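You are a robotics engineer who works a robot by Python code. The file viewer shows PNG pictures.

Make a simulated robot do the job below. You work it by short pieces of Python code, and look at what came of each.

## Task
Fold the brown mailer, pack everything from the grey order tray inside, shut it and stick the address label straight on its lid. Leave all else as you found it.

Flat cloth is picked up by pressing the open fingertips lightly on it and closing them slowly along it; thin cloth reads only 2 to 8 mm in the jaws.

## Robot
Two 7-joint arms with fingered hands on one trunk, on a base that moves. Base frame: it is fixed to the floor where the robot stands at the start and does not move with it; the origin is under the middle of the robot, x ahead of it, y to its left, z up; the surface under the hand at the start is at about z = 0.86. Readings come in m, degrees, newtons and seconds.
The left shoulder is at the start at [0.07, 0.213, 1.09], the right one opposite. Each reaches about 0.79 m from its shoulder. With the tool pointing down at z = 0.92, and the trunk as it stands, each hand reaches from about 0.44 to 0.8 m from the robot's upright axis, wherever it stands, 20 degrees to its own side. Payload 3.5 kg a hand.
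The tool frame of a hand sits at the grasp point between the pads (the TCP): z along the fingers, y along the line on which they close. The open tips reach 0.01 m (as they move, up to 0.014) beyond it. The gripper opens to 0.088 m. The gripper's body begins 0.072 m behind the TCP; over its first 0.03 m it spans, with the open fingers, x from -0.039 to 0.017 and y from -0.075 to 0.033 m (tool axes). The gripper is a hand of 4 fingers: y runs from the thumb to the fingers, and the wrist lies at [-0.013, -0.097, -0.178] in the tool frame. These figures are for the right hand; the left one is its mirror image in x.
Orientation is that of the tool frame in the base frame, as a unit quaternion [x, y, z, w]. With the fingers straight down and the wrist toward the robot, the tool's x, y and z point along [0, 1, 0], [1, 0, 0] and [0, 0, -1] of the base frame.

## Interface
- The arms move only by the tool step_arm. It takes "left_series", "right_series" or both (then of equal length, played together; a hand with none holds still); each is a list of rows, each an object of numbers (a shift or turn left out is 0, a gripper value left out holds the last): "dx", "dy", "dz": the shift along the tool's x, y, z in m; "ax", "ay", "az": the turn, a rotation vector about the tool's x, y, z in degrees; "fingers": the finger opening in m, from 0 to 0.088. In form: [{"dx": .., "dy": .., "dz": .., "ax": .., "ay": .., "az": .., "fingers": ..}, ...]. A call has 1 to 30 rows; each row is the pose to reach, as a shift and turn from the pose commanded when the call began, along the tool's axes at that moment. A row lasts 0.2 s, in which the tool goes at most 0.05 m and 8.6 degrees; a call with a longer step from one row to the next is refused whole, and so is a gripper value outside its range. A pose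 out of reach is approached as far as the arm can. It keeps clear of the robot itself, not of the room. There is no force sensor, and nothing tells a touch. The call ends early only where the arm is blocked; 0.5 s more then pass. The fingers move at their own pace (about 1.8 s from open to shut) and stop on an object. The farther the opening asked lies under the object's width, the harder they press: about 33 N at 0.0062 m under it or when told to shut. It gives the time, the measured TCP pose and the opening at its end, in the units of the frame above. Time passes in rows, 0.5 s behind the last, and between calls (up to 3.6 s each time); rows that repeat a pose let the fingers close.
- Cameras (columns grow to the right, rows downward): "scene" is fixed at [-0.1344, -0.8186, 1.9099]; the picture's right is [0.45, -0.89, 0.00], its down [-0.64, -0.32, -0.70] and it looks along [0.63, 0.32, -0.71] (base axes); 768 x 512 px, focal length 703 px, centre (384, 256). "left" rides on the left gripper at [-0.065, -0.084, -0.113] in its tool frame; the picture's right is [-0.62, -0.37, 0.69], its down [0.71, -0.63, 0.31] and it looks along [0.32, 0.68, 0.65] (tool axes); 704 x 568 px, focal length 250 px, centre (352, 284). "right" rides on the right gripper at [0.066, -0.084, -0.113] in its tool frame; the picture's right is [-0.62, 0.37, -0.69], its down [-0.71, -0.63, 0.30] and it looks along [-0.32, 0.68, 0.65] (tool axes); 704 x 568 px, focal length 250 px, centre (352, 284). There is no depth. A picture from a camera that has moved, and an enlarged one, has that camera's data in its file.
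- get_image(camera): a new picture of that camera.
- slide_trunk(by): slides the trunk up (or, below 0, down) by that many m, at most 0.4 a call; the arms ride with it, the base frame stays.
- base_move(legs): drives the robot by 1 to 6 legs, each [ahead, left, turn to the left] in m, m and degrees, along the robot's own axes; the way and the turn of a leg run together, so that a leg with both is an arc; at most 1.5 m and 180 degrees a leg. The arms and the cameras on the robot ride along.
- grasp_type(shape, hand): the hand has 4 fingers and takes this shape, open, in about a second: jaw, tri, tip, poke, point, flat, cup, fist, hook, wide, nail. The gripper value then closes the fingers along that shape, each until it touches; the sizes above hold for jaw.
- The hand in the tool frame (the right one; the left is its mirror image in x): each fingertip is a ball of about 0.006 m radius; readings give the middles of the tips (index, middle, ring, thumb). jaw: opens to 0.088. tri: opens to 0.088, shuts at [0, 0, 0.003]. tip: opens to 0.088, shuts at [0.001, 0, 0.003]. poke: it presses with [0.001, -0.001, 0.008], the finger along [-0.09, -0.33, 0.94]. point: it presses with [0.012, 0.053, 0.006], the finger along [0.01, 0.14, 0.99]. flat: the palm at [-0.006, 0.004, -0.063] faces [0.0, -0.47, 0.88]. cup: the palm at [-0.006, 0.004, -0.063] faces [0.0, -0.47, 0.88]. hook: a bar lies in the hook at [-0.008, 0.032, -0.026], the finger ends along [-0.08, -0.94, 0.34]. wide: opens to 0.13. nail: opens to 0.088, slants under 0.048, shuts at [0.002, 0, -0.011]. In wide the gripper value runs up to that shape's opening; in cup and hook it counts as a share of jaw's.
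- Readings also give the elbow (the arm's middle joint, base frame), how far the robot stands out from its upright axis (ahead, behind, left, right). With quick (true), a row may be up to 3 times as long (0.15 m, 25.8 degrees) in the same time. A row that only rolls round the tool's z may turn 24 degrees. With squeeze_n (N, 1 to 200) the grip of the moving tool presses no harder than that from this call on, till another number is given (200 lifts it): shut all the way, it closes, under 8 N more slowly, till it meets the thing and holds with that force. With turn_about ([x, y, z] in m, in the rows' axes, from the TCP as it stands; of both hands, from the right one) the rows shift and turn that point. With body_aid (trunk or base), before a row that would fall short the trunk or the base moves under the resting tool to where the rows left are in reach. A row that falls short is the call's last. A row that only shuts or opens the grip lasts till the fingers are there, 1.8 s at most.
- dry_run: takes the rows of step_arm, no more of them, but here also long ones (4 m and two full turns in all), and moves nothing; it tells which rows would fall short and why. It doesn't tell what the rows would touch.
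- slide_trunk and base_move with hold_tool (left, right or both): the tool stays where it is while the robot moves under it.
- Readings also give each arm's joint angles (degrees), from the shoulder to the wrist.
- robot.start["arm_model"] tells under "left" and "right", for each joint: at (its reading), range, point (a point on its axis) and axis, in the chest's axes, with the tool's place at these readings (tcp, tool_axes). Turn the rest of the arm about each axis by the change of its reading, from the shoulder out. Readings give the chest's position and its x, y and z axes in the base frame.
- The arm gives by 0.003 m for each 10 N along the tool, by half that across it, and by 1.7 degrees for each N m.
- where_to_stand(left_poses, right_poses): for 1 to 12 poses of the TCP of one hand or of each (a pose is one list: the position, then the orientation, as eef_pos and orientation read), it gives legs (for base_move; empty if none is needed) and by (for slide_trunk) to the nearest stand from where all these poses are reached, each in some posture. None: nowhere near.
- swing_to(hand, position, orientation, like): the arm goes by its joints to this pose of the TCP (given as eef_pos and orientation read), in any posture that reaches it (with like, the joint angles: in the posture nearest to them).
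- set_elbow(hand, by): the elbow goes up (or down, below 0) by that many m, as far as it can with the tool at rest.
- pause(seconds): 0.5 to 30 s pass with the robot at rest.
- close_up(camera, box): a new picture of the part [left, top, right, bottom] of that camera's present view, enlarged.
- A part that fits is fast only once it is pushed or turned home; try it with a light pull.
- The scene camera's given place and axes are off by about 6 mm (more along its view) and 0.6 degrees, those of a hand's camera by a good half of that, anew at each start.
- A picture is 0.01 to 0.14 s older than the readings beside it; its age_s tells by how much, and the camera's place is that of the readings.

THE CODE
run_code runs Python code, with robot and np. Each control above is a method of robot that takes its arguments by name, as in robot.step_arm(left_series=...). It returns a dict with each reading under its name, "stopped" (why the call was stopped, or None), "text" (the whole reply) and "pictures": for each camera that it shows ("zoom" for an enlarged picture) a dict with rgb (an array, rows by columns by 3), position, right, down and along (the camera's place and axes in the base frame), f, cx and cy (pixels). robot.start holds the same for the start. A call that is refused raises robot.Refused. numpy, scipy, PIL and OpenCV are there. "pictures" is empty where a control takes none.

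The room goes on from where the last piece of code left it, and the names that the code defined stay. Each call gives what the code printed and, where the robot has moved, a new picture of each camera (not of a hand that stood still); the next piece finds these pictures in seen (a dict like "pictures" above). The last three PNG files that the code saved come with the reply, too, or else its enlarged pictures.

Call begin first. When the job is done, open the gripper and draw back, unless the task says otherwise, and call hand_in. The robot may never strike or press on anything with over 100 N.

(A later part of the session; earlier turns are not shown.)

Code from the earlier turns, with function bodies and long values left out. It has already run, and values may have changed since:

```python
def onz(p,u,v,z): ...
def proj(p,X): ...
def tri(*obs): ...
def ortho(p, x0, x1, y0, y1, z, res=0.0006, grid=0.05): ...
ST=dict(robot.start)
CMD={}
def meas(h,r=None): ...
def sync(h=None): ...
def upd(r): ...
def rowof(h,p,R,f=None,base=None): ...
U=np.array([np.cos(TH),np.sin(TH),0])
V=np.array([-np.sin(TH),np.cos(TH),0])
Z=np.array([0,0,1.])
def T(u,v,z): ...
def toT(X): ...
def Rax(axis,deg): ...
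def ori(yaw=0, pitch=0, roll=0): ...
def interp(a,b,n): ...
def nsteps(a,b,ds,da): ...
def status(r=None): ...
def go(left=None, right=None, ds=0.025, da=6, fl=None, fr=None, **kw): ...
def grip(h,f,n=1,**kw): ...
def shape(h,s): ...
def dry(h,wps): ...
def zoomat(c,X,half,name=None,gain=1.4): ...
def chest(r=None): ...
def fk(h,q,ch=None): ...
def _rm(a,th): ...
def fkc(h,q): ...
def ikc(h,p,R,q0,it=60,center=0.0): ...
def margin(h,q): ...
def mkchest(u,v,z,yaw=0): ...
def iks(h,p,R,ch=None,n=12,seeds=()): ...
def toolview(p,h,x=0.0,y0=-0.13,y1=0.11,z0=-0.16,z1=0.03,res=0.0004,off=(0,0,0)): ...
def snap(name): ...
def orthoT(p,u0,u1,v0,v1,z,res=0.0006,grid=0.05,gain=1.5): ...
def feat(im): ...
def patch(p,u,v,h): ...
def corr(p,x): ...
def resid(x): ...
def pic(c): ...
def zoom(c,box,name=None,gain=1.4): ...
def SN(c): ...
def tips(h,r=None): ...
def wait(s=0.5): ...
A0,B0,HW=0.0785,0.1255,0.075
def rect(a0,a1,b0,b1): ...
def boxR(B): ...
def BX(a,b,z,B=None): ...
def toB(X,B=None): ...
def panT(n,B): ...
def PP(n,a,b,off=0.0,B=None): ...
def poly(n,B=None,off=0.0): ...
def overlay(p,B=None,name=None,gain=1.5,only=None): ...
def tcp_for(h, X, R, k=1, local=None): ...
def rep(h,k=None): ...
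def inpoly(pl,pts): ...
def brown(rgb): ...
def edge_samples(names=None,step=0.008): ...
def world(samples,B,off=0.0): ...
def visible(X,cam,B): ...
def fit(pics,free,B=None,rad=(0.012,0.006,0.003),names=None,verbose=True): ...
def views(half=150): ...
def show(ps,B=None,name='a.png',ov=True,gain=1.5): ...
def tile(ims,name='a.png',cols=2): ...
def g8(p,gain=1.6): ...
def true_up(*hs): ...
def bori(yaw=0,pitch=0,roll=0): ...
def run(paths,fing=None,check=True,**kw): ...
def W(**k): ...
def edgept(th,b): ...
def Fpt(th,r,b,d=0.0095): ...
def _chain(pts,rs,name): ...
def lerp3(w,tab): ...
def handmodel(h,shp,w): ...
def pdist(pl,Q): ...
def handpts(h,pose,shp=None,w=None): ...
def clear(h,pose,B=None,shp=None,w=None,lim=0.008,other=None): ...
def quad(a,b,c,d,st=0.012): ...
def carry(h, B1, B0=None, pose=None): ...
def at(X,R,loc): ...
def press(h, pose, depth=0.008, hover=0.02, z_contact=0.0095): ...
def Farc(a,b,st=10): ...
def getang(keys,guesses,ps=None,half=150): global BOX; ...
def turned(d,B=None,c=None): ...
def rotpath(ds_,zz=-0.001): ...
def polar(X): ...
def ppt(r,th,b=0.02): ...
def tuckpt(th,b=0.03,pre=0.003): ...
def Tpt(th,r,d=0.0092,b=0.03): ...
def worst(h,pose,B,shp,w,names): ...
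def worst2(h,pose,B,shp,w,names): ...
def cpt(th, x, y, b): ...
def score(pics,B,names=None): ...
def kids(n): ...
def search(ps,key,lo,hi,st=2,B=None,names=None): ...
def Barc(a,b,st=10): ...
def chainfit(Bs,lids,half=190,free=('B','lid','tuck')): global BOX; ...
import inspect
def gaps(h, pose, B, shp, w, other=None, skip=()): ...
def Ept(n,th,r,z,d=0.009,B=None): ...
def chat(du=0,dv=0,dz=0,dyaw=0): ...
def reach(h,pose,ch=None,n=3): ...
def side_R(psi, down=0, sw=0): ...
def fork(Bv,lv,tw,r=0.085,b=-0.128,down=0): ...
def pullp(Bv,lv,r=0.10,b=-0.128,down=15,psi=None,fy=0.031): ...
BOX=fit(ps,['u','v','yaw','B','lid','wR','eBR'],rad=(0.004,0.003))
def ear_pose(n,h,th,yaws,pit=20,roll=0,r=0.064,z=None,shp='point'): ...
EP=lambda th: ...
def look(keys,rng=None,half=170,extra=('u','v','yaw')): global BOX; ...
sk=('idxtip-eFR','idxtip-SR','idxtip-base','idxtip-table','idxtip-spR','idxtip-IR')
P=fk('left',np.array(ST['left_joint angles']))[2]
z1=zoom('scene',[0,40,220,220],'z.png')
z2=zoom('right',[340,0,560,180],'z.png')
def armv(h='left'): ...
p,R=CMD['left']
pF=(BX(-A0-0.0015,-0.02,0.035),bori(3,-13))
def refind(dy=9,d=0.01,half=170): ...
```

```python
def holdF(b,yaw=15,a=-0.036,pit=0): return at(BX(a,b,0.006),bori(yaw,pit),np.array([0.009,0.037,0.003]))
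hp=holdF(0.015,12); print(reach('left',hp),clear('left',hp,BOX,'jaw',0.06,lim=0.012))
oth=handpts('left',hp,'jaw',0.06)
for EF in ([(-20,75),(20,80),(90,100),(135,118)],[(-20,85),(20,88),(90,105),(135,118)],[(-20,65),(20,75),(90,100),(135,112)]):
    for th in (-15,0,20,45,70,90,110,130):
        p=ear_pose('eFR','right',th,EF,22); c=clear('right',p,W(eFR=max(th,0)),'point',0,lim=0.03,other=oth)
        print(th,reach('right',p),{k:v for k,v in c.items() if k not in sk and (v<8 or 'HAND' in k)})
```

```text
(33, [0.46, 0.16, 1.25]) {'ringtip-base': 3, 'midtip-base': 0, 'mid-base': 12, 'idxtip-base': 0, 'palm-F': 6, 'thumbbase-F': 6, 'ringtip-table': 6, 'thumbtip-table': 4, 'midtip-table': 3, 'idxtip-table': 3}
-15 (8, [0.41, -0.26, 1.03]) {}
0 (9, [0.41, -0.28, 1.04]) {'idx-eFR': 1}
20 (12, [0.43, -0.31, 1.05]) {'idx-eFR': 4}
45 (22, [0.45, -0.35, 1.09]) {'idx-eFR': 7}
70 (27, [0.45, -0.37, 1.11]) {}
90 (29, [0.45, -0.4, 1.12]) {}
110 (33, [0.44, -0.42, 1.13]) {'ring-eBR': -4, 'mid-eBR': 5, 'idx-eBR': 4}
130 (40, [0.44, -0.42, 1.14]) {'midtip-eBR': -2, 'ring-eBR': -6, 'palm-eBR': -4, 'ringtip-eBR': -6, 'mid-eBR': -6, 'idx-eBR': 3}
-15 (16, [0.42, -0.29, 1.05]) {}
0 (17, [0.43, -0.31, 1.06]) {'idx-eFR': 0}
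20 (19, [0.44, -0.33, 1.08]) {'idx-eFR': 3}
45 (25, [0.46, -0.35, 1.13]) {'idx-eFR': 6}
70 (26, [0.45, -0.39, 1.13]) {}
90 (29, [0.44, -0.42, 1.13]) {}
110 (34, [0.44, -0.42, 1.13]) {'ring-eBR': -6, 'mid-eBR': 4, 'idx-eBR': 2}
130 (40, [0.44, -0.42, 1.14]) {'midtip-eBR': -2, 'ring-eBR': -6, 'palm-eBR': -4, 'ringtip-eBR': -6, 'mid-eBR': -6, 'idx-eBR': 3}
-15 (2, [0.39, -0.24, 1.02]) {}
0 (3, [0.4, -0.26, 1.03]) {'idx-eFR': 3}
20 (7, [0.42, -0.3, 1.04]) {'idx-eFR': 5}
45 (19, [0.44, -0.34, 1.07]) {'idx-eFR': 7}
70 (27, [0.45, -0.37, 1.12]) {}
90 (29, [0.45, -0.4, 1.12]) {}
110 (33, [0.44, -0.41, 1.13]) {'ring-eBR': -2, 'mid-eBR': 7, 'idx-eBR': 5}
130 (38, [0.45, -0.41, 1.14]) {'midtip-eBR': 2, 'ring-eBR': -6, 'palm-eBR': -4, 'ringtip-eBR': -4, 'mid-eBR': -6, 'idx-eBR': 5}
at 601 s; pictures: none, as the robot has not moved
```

```python
for th in (0,30,70,100,115,130):
    res=[]
    for yaw in range(70,111,10):
        for pit in (10,20,30):
            for roll in (-25,-12,0,12,25):
                p=ear_pose('eFR','right',th,[(0,yaw),(1,yaw)],pit,roll); g=gaps('right',p,W(eFR=th),'point',0,other=oth,skip=sk)
                res.append((g[0],yaw,pit,roll,g[1]))
    res.sort(reverse=True); print(th,res[:8])
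```

```text
0 [(7, 70, 30, -25, 'idx-eFR'), (7, 70, 20, -25, 'idx-eFR'), (7, 70, 10, -25, 'idx-eFR'), (6, 80, 20, -25, 'idx-eFR'), (6, 80, 10, -25, 'idx-eFR'), (5, 90, 10, -25, 'idx-eFR'), (5, 80, 30, -25, 'idx-eFR'), (5, 70, 30, -12, 'idx-eFR')]
30 [(11, 70, 30, -25, 'idx-eFR'), (10, 80, 30, -25, 'idx-eFR'), (10, 70, 20, -25, 'idx-eFR'), (9, 90, 30, -25, 'idx-eFR'), (9, 80, 20, -25, 'idx-eFR'), (9, 70, 30, -12, 'idx-eFR'), (9, 70, 10, -25, 'idx-eFR'), (8, 90, 20, -25, 'idx-eFR')]
70 [(12, 100, 30, -25, 'idx-eFR'), (12, 90, 30, -25, 'idx-eFR'), (12, 80, 30, -25, 'idx-eFR'), (11, 110, 30, -25, 'idx-eFR'), (11, 90, 30, -12, 'idx-eFR'), (11, 80, 30, -12, 'idx-eFR'), (11, 70, 30, -12, 'idx-eFR'), (11, 70, 30, -25, 'idx-eFR')]
100 [(11, 100, 30, -12, 'idx-eFR'), (11, 100, 30, -25, 'idx-eFR'), (11, 90, 30, -12, 'idx-eFR'), (10, 110, 30, -25, 'ring-eBR'), (10, 80, 30, -12, 'idx-eFR'), (10, 80, 20, 12, 'idx-eFR'), (9, 110, 30, -12, 'ring-eBR'), (9, 100, 30, 0, 'midtip-SR')]
115 [(8, 80, 30, 0, 'ring-eBR'), (8, 70, 30, 0, 'idx-eFR'), (8, 70, 20, 12, 'idx-eFR'), (7, 80, 30, -12, 'ring-eBR'), (7, 80, 30, -25, 'idx-eFR'), (7, 70, 30, -12, 'idx-eFR'), (7, 70, 20, 0, 'idx-eFR'), (7, 70, 10, 12, 'idx-eFR')]
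130 [(5, 70, 30, 0, 'ring-eBR'), (4, 80, 30, -25, 'idx-eFR'), (4, 70, 30, 12, 'ring-eBR'), (4, 70, 30, -12, 'idx-eFR'), (4, 70, 20, 0, 'ring-eBR'), (3, 80, 20, -25, 'idx-eFR'), (3, 70, 20, -12, 'idx-eFR'), (2, 90, 10, -25, 'idx-eFR')]
at 601 s; pictures: none, as the robot has not moved
```

```python
EFp=lambda th,yaw=80,pit=27,roll=-22: ear_pose('eFR','right',th,[(0,yaw),(1,yaw)],pit,roll)
for du,dv,dy in ((0,0,0),(-0.06,0.03,0),(-0.04,0.06,-8)):
    ch=chat(du,dv,0,dy); print(du,dv,dy,'holder',reach('left',hp,ch),[reach('right',EFp(th),ch) for th in (-15,45,130)])
print([gaps('right',EFp(th),W(eFR=max(th,0)),'point',0,other=oth,skip=sk) for th in (-15,0,30,60,90,110,120,130)])
```

```text
0 0 0 holder (33, [0.46, 0.16, 1.25]) [(1, [0.41, -0.23, 1.05]), (3, [0.42, -0.3, 1.05]), (17, [0.43, -0.29, 1.06])]
-0.06 0.03 0 holder (34, [0.41, 0.18, 1.18]) [(10, [0.37, -0.24, 1.06]), (13, [0.37, -0.3, 1.06]), (27, [0.39, -0.28, 1.09])]
-0.04 0.06 -8 holder (34, [0.46, 0.18, 1.24]) [(11, [0.36, -0.24, 1.05]), (15, [0.37, -0.3, 1.07]), (27, [0.37, -0.29, 1.08])]
[(15, 'thumbtip-table'), (5, 'idx-eFR'), (9, 'idx-eFR'), (11, 'idx-eFR'), (10, 'idx-eFR'), (8, 'idx-eFR'), (3, 'ring-eBR'), (4, 'idx-eFR')]
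at 601 s; pictures: none, as the robot has not moved
```

```python
r=upd(robot.base_move(legs=[[-0.06,0.02,0]],hold_tool='left')); print(r['stopped'],r['robot x, y, heading']); sync()
ps=look([])
def hold(h,pose,depth=0.010,hover=0.02):
    # pose: fingertips just touching
    go(**{h:(pose[0]+Z*hover,pose[1])},ds=0.015); true_up(h)
    go(**{h:(pose[0]-Z*depth,pose[1])},ds=0.006); wait(); rep(h)
hp=holdF(0.015,12); print([gaps('left',q,BOX,'jaw',0.06) for q in interp(CMD['left'],(hp[0]+Z*0.02,hp[1]),4)])
hold('left',hp); print(armv())
ps=look(['F','B','lid','eBR','eFR'])
```

```text
None [0.0314, -0.0877, -8.4]
{'u': 0.7197, 'v': -0.0205, 'yaw': -75.6} n 770 med mm 1.01
[(8, 'thumbbase-F'), (8, 'thumbbase-F'), (9, 'thumbbase-F'), (10, 'thumbbase-F')]
l cmd [0.7008 0.0473 0.862 ] err [-0.6 -1.4 10. ] idx [0.7108 0.0129 0.8688] mid [0.7238 0.0191 0.8696] thumb [0.6836 0.0793 0.8686] w 0.0603
(array([0.398, 0.165, 1.152]), array([0.606, 0.179, 1.07 ]))
{'u': 0.7203, 'v': -0.0221, 'yaw': -75.7, 'F': 89.7, 'B': 92.4, 'lid': -2.9, 'eBR': 87.5, 'eFR': -1.0} n 652 med mm 0.73
at 608 s; pictures: scene, right, left, a.png
```

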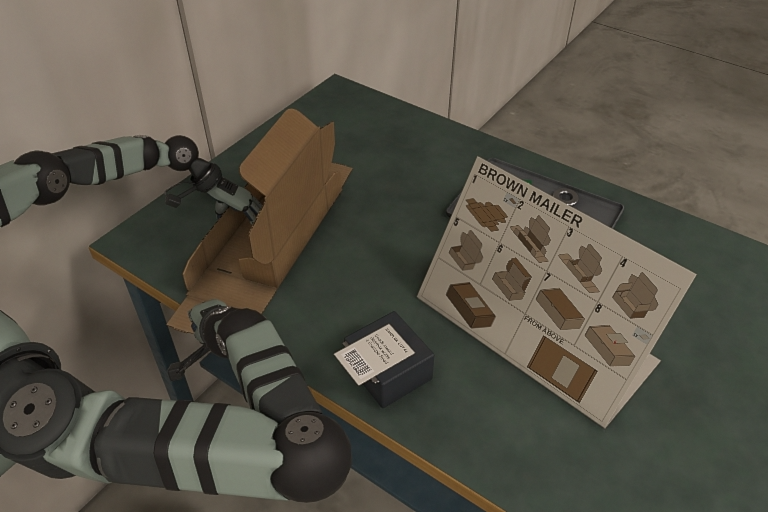

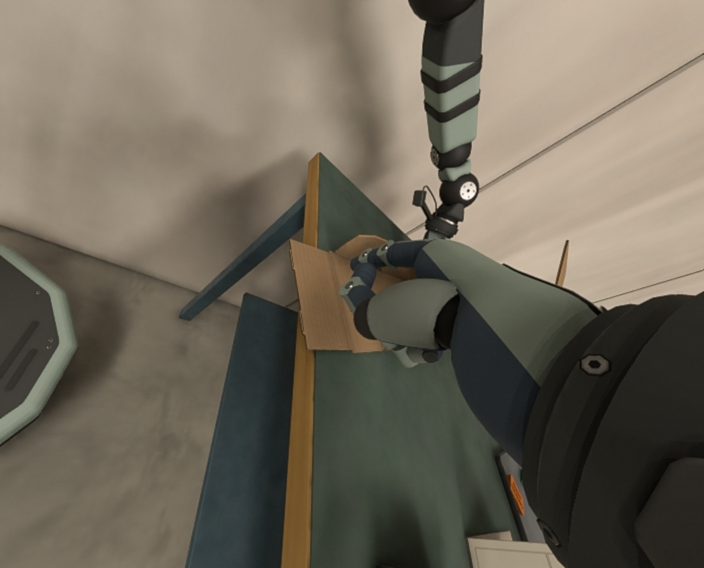

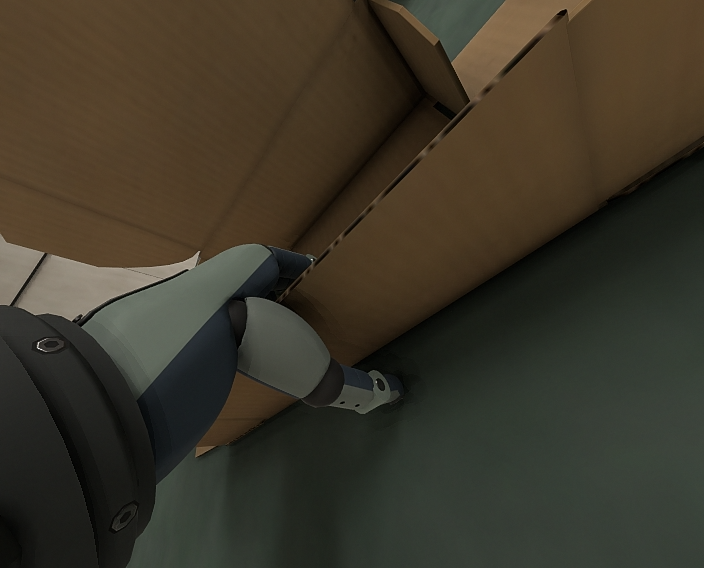

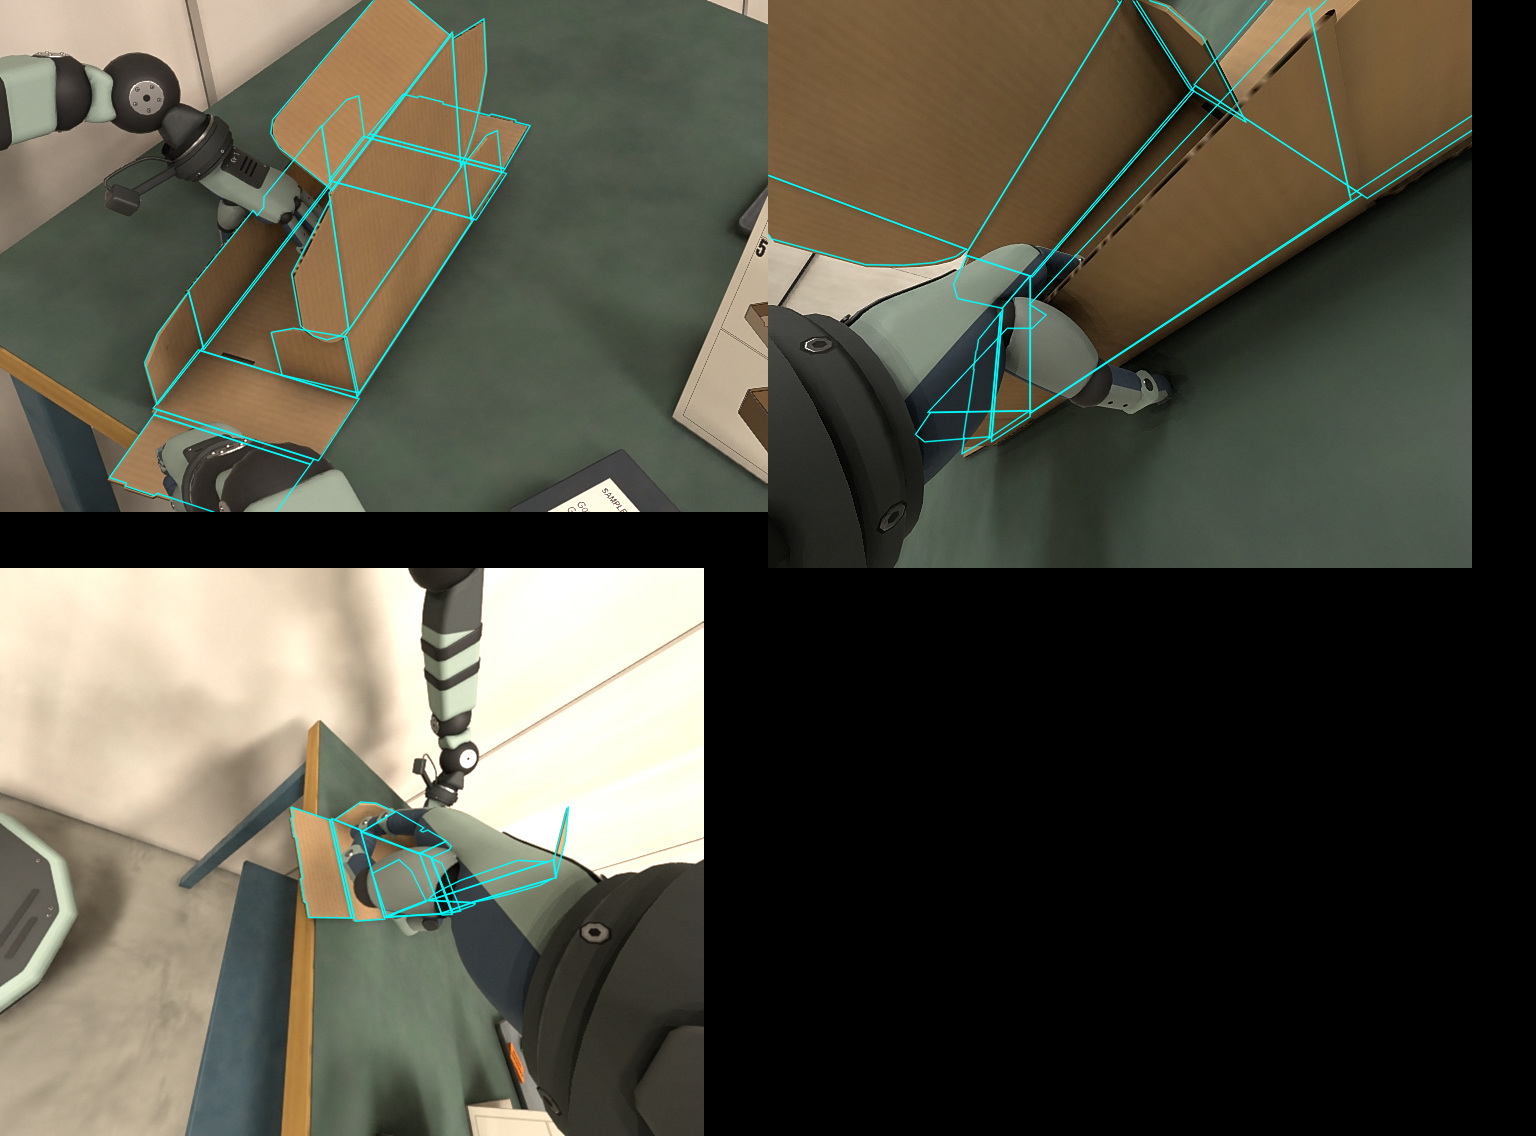

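```python
oth=handpts('left',meas('left'))
EFp=lambda th: ear_pose('eFR','right',th,[(-15,90),(60,86),(110,80)],26,-22)
def bvec(a,b,z): return boxR(BOX).apply([a,b,z])
p1=EFp(-16); p0=(p1[0]+bvec(0,-0.05,0.05),p1[1])
print([gaps('right',q,BOX,'point',0,other=oth)[0] for q in interp(CMD['right'],p0,6)+interp(p0,p1,4)])
print([gaps('right',EFp(th),W(eFR=max(th,0)),'point',0,other=oth,skip=sk) for th in (-15,0,30,60,90,110,120,130)])
print(dry('right',[p0,p1]+[EFp(t) for t in (20,60,100,130)]))
go(right=p0); true_up('right'); go(right=p1,ds=0.012); wait(); rep('right')
go(right=[EFp(th) for th in range(-5,61,13)],ds=0.008); wait(); rep('right')
ps=look(['F','eFR'],{'eFR':(20,80)})
```

```text
[30, 30, 30, 30, 30, 30, 25, 18, 16, 7]
[(13, 'ring-eFR'), (3, 'idx-eFR'), (8, 'idx-eFR'), (11, 'idx-eFR'), (10, 'idx-eFR'), (7, 'idx-eFR'), (2, 'ring-eBR'), (3, 'ring-eBR')]
right hand would fall short: row 1, 2, 3, 4 (row 1: joint 4 at its end (1 is at the shoulder); short by 0.171 m and 45.0 degrees; another posture of the arm reaches the last pose; with body_aid the robot looks for a place from which the rows are in reach)
Traceback (most recent call last):
  File "code110", line 8, in <module>
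    go(right=p0); true_up('right'); go(right=p1,ds=0.012); wait(); rep('right')
    ~~^^^^^^^^^^
  File "code8", line 48, in go
    return run(paths,fing={'left':fl,'right':fr},**kw)
  File "code28", line 8, in run
    if 'short' in t: raise RuntimeError('DRY: '+' | '.join(l for l in t.split('\n') if 'short' in l))
                     ^^^^^^^^^^^^^^^^^^^^^^^^^^^^^^^^^^^^^^^^^^^^^^^^^^^^^^^^^^^^^^^^^^^^^^^^^^^^^^^^
RuntimeError: DRY: right hand would fall short: row 2, 3, 4, 6, 7, 8, 9 (row 2: joint 4 at its end (1 is at the shoulder); short by 0.011 m and 3.0 degrees; another posture of the arm reaches the last pose; with body_aid the robot looks for a place from which the rows are in reach)
at 608 s; pictures: scene
```

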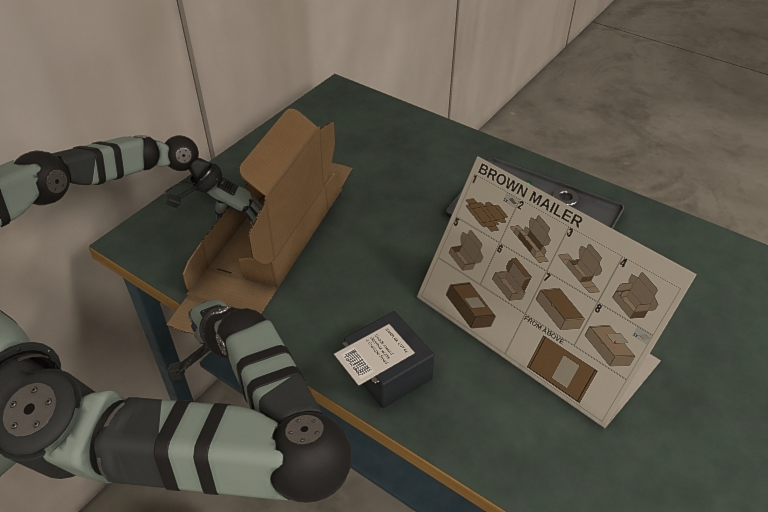

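```python
print([(round(o[0]),o[1].round(0).tolist()) for o in iks('right',*p0,n=8)])
upd(robot.set_elbow(hand='right',by=-0.15)); sync('right'); status()
mid=(T(0.48,-0.12,1.0),bori(115,20,-10))
for w in ([p0],[mid,p0],[mid,(p1[0]+Z*0.09,p1[1]),p1]): print(dry('right',w))
```

```text
[(6, [75.0, -1.0, 57.0, 115.0, -23.0, 109.0, -104.0]), (5, [56.0, 5.0, 84.0, 114.0, 30.0, 110.0, -81.0])]
L T [0.7007 0.046  0.8719] err [-0.2 -1.3  9.9] deg 1.3 w 0.0615 q [84.1, 7.0, 11.0, 22.4, -36.3, -42.7, -43.8] elb [0.4  0.16 1.15]
R T [ 0.3982 -0.1967  0.9771] err [0. 0. 0.] deg 0.0 w 0.0001 q [41.0, 61.6, 145.5, 140.3, 65.3, 8.1, -90.2] elb [ 0.23 -0.54  1.1 ]
right hand would fall short: row 1 (row 1: joint 4 at its end (1 is at the shoulder); short by 0.171 m and 45.0 degrees; another posture of the arm reaches the last pose; with body_aid the robot looks for a place from which the rows are in reach)
right hand would fall short: row 2 (row 2: the arm would meet the robot's body; short by 0.076 m and 14.0 degrees; another posture of the arm reaches the last pose; with body_aid the robot looks for a place from which the rows are in reach)
right hand would fall short: row 2, 3 (row 2: the arm would meet the robot's body; short by 0.042 m and 9.0 degrees; another posture of the arm reaches the last pose; with body_aid the robot looks for a place from which the rows are in reach)
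at 610 s; pictures: scene
```

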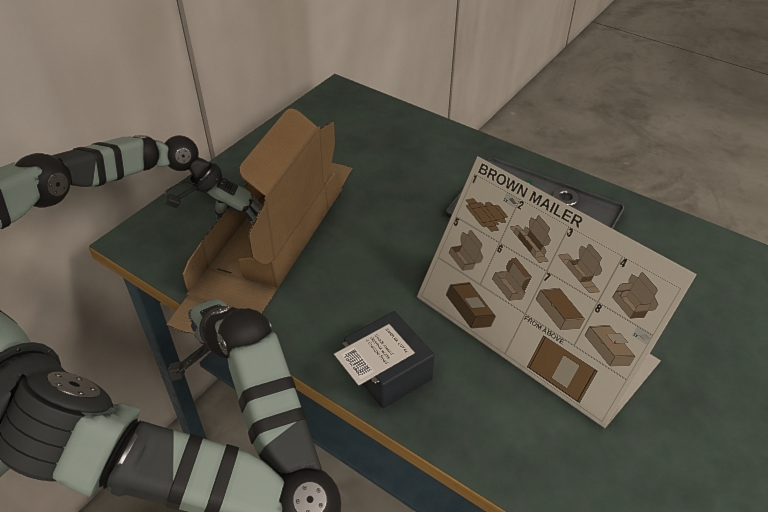

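```python
upd(robot.set_elbow(hand='right',by=0.16)); sync('right')
hpR=at(BX(0.05,-0.185,0.006),bori(158),np.array([-0.009,0.037,0.003])); othR=handpts('right',hpR,'jaw',0.06)
EF=[(-20,40),(20,52),(90,80),(135,97)]
EFp=lambda th: ear_pose('eFR','left',th,EF,22)
for du,dv,dy in ((0,-0.13,0),(0.03,-0.15,5),(0.0,-0.18,8)):
    ch=chat(du,dv,0,dy); print(du,dv,dy,'holder',reach('right',hpR,ch),[reach('left',EFp(th),ch) for th in (-15,45,90,130)])
print([gaps('left',EFp(th),W(eFR=max(th,0)),'point',0,other=othR,skip=sk) for th in (-15,0,30,60,90,110,120,130)])
print(clear('right',hpR,BOX,'jaw',0.06,lim=0.012),toT(hpR[0]))
print([toT(at(EFp(th)[0],EFp(th)[1],-np.array([0.013,-.097,-.178]))[0]).round(3) for th in (-15,45)])
```

```text
0 -0.13 0 holder (32, [0.4, -0.44, 1.22]) [(31, [0.3, 0.23, 1.24]), (22, [0.36, 0.17, 1.23]), (27, [0.4, 0.02, 1.27]), (34, [0.32, 0.18, 1.09])]
0.03 -0.15 5 holder (42, [0.44, -0.49, 1.16]) [(31, [0.3, 0.23, 1.24]), (20, [0.34, 0.19, 1.22]), (24, [0.32, 0.2, 1.14]), (27, [0.35, 0.16, 1.12])]
0.0 -0.18 8 holder (40, [0.43, -0.48, 1.18]) [(43, [0.22, 0.22, 1.22]), (29, [0.32, 0.12, 1.25]), (31, [0.31, 0.14, 1.22]), (43, [0.33, 0.12, 1.17])]
[(14, 'midtip-table'), (7, 'idx-eFR'), (9, 'idx-eFR'), (10, 'idx-eFR'), (10, 'idx-eFR'), (9, 'idx-eFR'), (8, 'idx-eFR'), (5, 'thumb-eBR')]
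{'ringtip-SR': 3, 'midtip-SR': 0, 'mid-SR': 12, 'idxtip-SR': 0, 'midtip-spR': 10, 'idxtip-spR': 1, 'idxtip-IR': 4, 'ringtip-table': 6, 'thumbtip-table': 4, 'midtip-table': 3, 'idxtip-table': 3} [ 0.5395 -0.1518  0.872 ]
[array([0.362, 0.166, 0.984]), array([0.35 , 0.044, 0.988])]
at 613 s; pictures: scene
```

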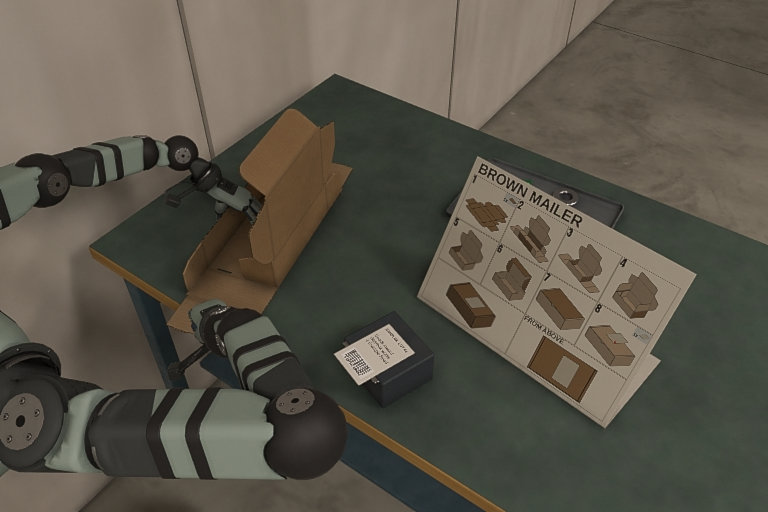

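```python
go(left=(meas('left')[0]+Z*0.03,None),ds=0.012); wait(); sync('left')
go(left=(CMD['left'][0]+Z*0.065+bvec(-0.01,-0.02,0),None))
go(left=(T(0.58,0.09,0.99),bori(40,10)))
shape('left','point'); shape('right','jaw'); sync(); grip('right',0.06)
hv=(hpR[0]+Z*0.04,hpR[1]); print([gaps('right',q,BOX,'jaw',0.06)[0] for q in interp(CMD['right'],hv,6)])
go(right=hv)
r=upd(robot.base_move(legs=[[0,-0.15,4]],hold_tool='both')); print(r['stopped'],r['robot x, y, heading']); sync()
ps=look(['F','B','lid','eBR','eFR']); status(); print(armv())
```

```text
[30, 30, 30, 30, 8, -8]
None [0.0129, -0.2339, -4.5]
{'u': 0.7189, 'v': -0.022, 'yaw': -75.6, 'F': 90.1, 'B': 91.8, 'lid': -2.6, 'eBR': 89.4, 'eFR': -0.8} n 843 med mm 0.83
L T [0.5802 0.0883 0.9882] err [0. 0. 0.] deg 0.0 w 0.0 q [130.5, 19.2, -22.2, 95.2, -48.2, -6.3, -50.0] elb [0.32 0.11 1.36]
R T [ 0.5395 -0.1545  0.9081] err [0. 0. 0.] deg 0.0 w 0.0587 q [102.4, 14.4, 54.6, 88.9, 19.7, -12.3, -85.7] elb [ 0.42 -0.47  1.25]
(array([0.322, 0.114, 1.363]), array([0.435, 0.204, 1.193]))
at 627 s; pictures: scene, right, left, a.png
```

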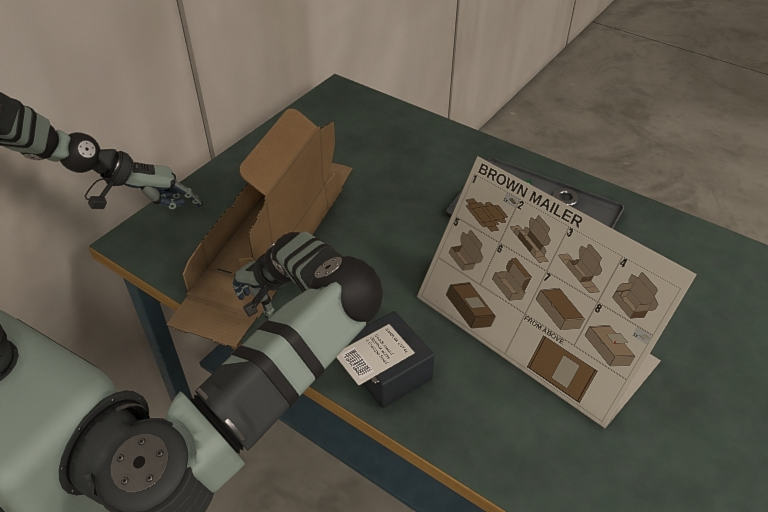

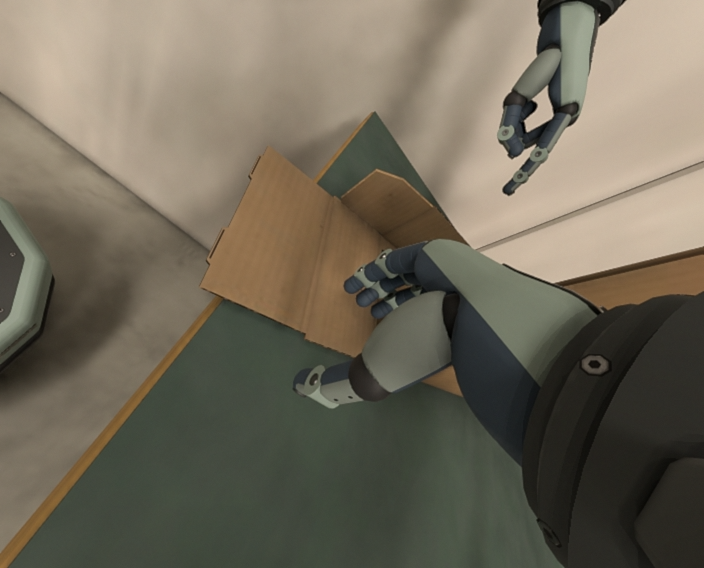

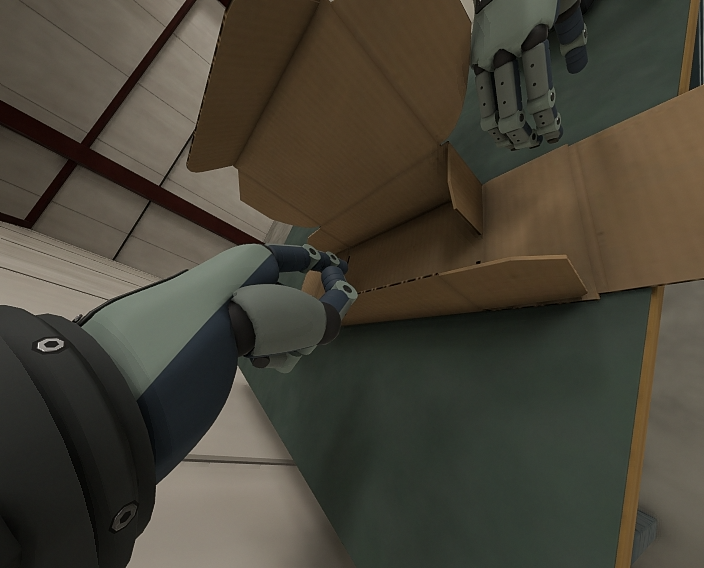

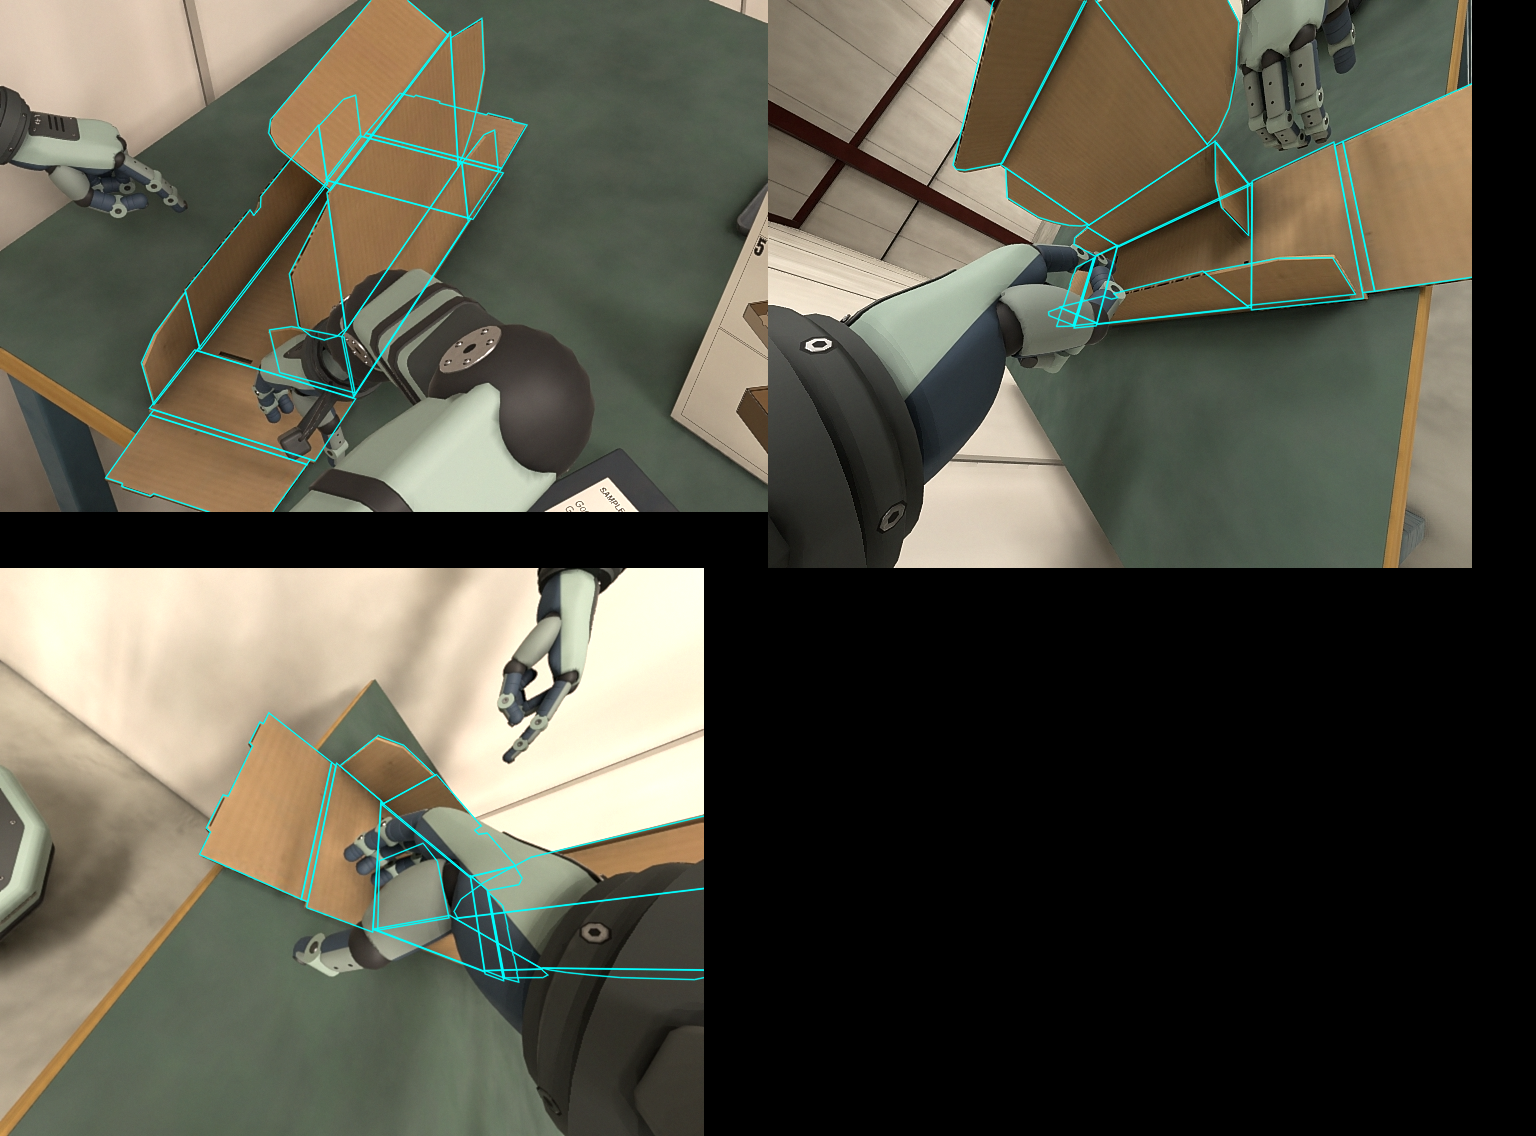

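```python
def safe(h,wps,B=None,shp=None,w=None,oth=True,skip=(),lim=3,n=6):
    o='left' if h=='right' else 'right'; other=handpts(o,meas(o)) if oth else None
    cur=CMD[h]; worst=(99,'')
    for wp in (wps if isinstance(wps,list) else [wps]):
        wp=(cur[0] if wp[0] is None else wp[0],cur[1] if wp[1] is None else wp[1])
        for q in interp(cur,wp,n): worst=min(worst,gaps(h,q,B or BOX,shp or ST[h+'_shape'],ST[h+'_gripper_width'] if w is None else w,other=other,skip=skip))
        cur=wp
    if worst[0]<lim: raise RuntimeError('GAP %s'%(worst,))
    return worst
def sgo(h,wps,lim=3,skip=(),**kw):
    g=safe(h,wps,lim=lim,skip=skip); go(**{h:wps},**kw); return g
hpR=at(BX(0.05,-0.187,0.006),bori(158),np.array([-0.009,0.037,0.003]))
hold('right',hpR,hover=0.012)
p1=EFp(-18); p0=(p1[0]+bvec(-0.01,-0.01,0.05),p1[1])
print(sgo('left',[(T(0.52,0.10,0.97),p0[1]),p0])); true_up('left'); print(armv()); print(sgo('left',p1,ds=0.012)); wait(); rep('left')
go(left=[EFp(th) for th in range(-5,61,13)],ds=0.008); wait(); rep('left'); print(armv())
ps=look(['F','eFR'],{'eFR':(20,80)})
```

```text
r cmd [ 0.5363 -0.1523  0.862 ] err [1.  3.  9.5] idx [ 0.5369 -0.1134  0.868 ] mid [ 0.5514 -0.1152  0.8689] thumb [ 0.5333 -0.1853  0.8685] w 0.0586
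(29, 'idxtip-eFR')
(array([0.3  , 0.189, 1.292]), array([0.304, 0.223, 1.071]))
(7, 'idxtip-table')
l cmd [0.484  0.0714 0.8555] err [2.2 0.8 0.5] idx [0.5202 0.0352 0.876 ] mid [0.4713 0.0923 0.8984] thumb [0.4908 0.0505 0.8865] w 0.0
l cmd [ 0.5099 -0.0193  0.8597] err [-0.6 -0.2  1.4] idx [ 0.5555 -0.0373  0.8808] mid [ 0.4866 -0.0082  0.9033] thumb [ 0.5232 -0.0365  0.8918] w 0.0805
(array([0.352, 0.14 , 1.236]), array([0.337, 0.077, 1.023]))
{'u': 0.7189, 'v': -0.0222, 'yaw': -75.5, 'F': 89.5, 'eFR': 60.9} n 698 med mm 0.74
at 643 s; pictures: scene, right, left, a.png
```

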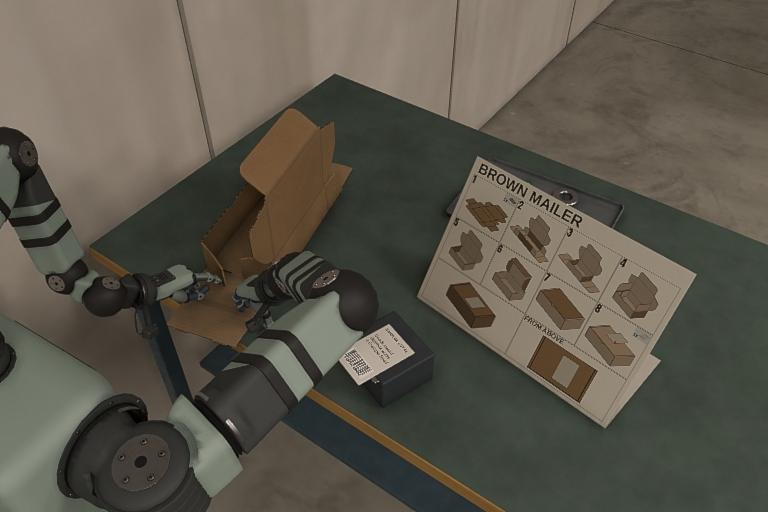

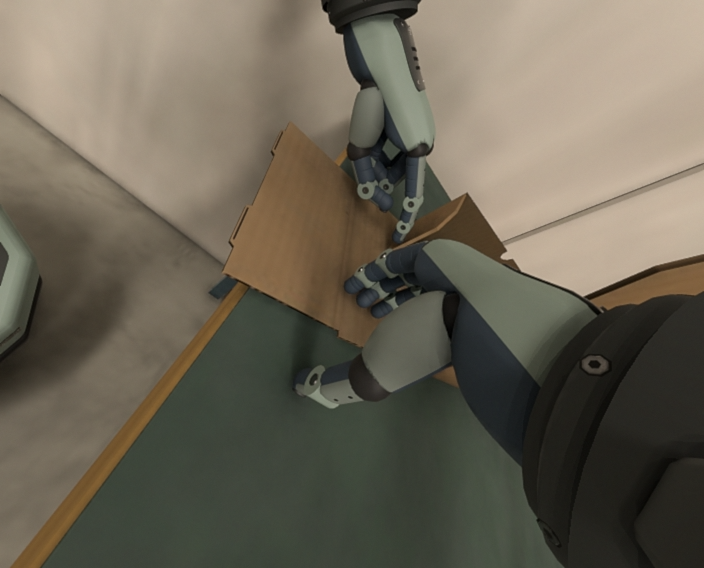

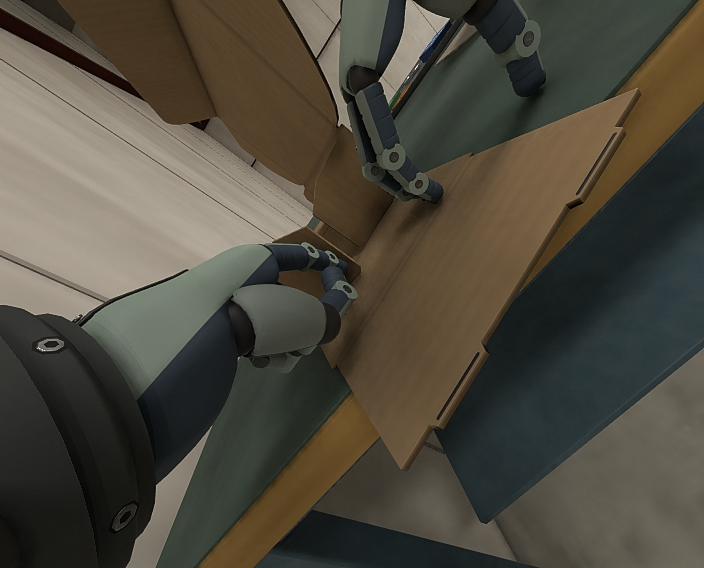

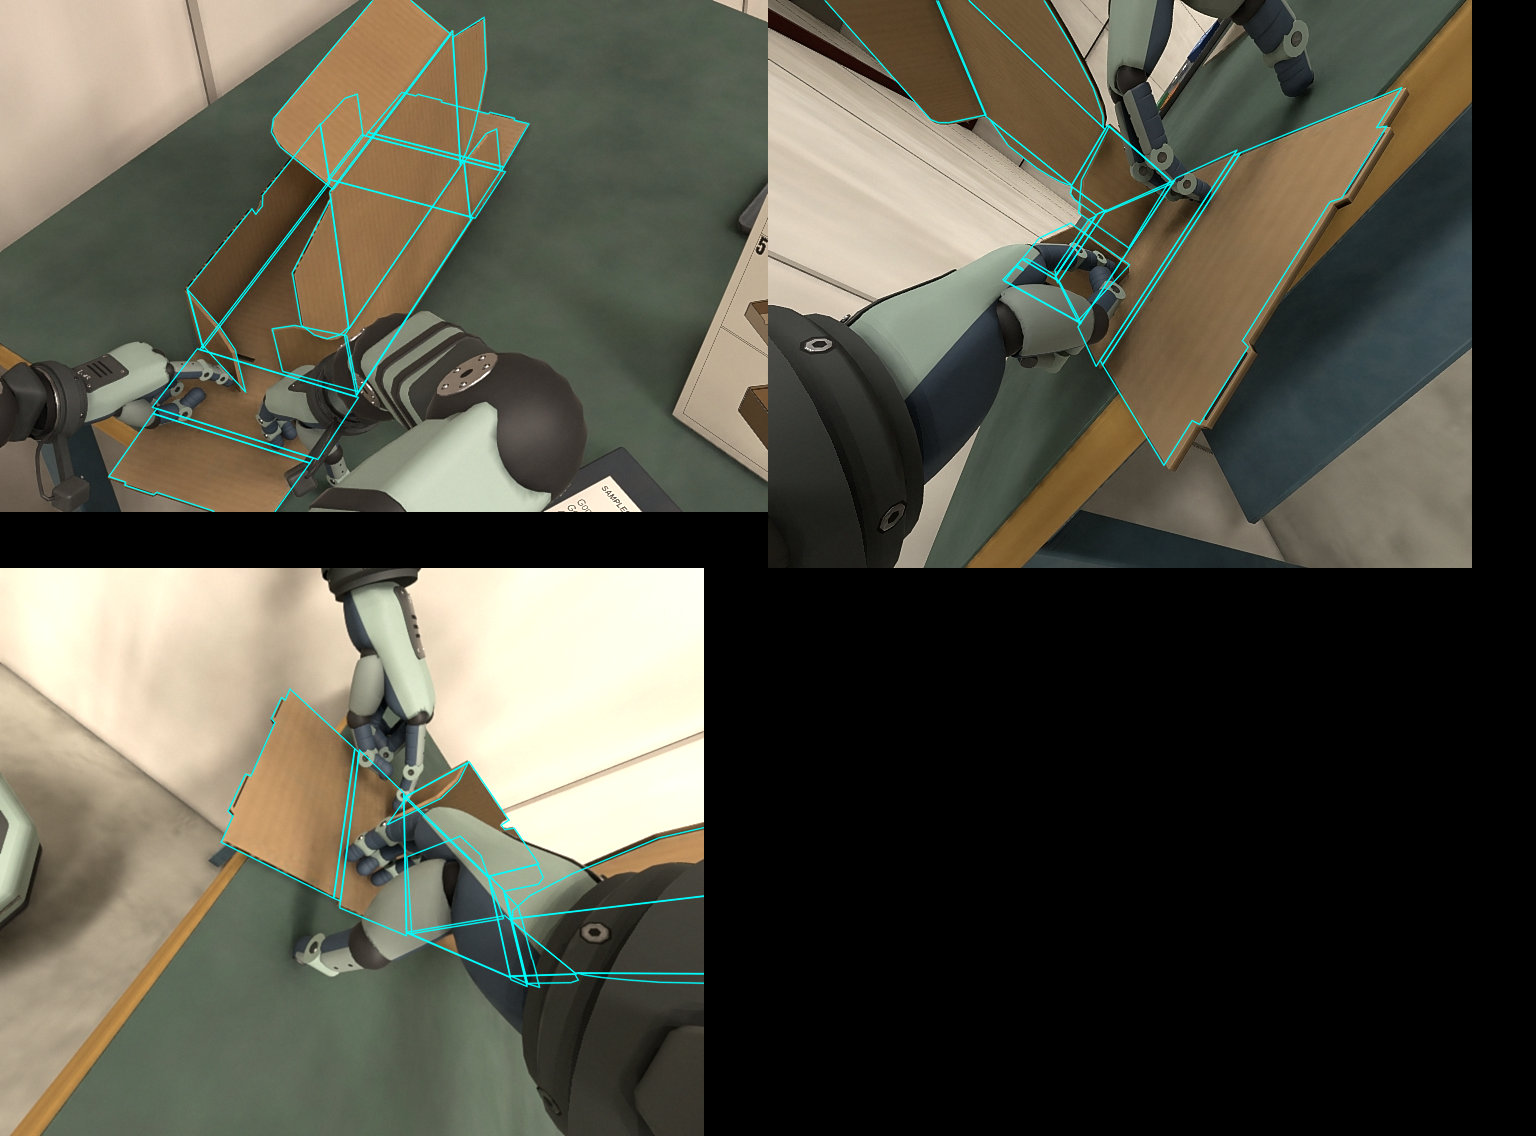

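```python
othR=handpts('right',meas('right'))
g=[gaps('left',EFp(th),W(eFR=th),'point',0,other=othR,skip=sk) for th in (75,90,110,120,130)]; print(g); assert min(g)[0]>=2
go(left=[EFp(th) for th in (72,85,98,108,116,123,130)],ds=0.007); wait(); rep('left')
p130=views(100)
go(left=[EFp(th) for th in (120,105,90,75,62)],ds=0.01)
go(left=(CMD['left'][0]+bvec(-0.04,-0.03,0.08),None)); wait(); print(armv())
ps=look(['F','eFR','eBR'],{'eFR':(60,110)})
show([p130[0],p130[2]],W(eFR=130),name='b.png')
```

```text
[(10, 'idx-eFR'), (10, 'idx-eFR'), (9, 'idx-eFR'), (8, 'idx-eFR'), (7, 'thumb-eBR')]
l cmd [ 0.5795 -0.0265  0.8619] err [2.  0.9 0.3] idx [ 0.631  -0.0207  0.8819] mid [ 0.5563 -0.0258  0.9045] thumb [ 0.6017 -0.0343  0.8928] w 0.0804
(array([0.332, 0.133, 1.32 ]), array([0.294, 0.102, 1.102]))
{'u': 0.7187, 'v': -0.0219, 'yaw': -75.7, 'F': 86.1, 'eFR': 87.1, 'eBR': 88.4} n 881 med mm 0.92
at 651 s; pictures: scene, left, a.png, b.png
```

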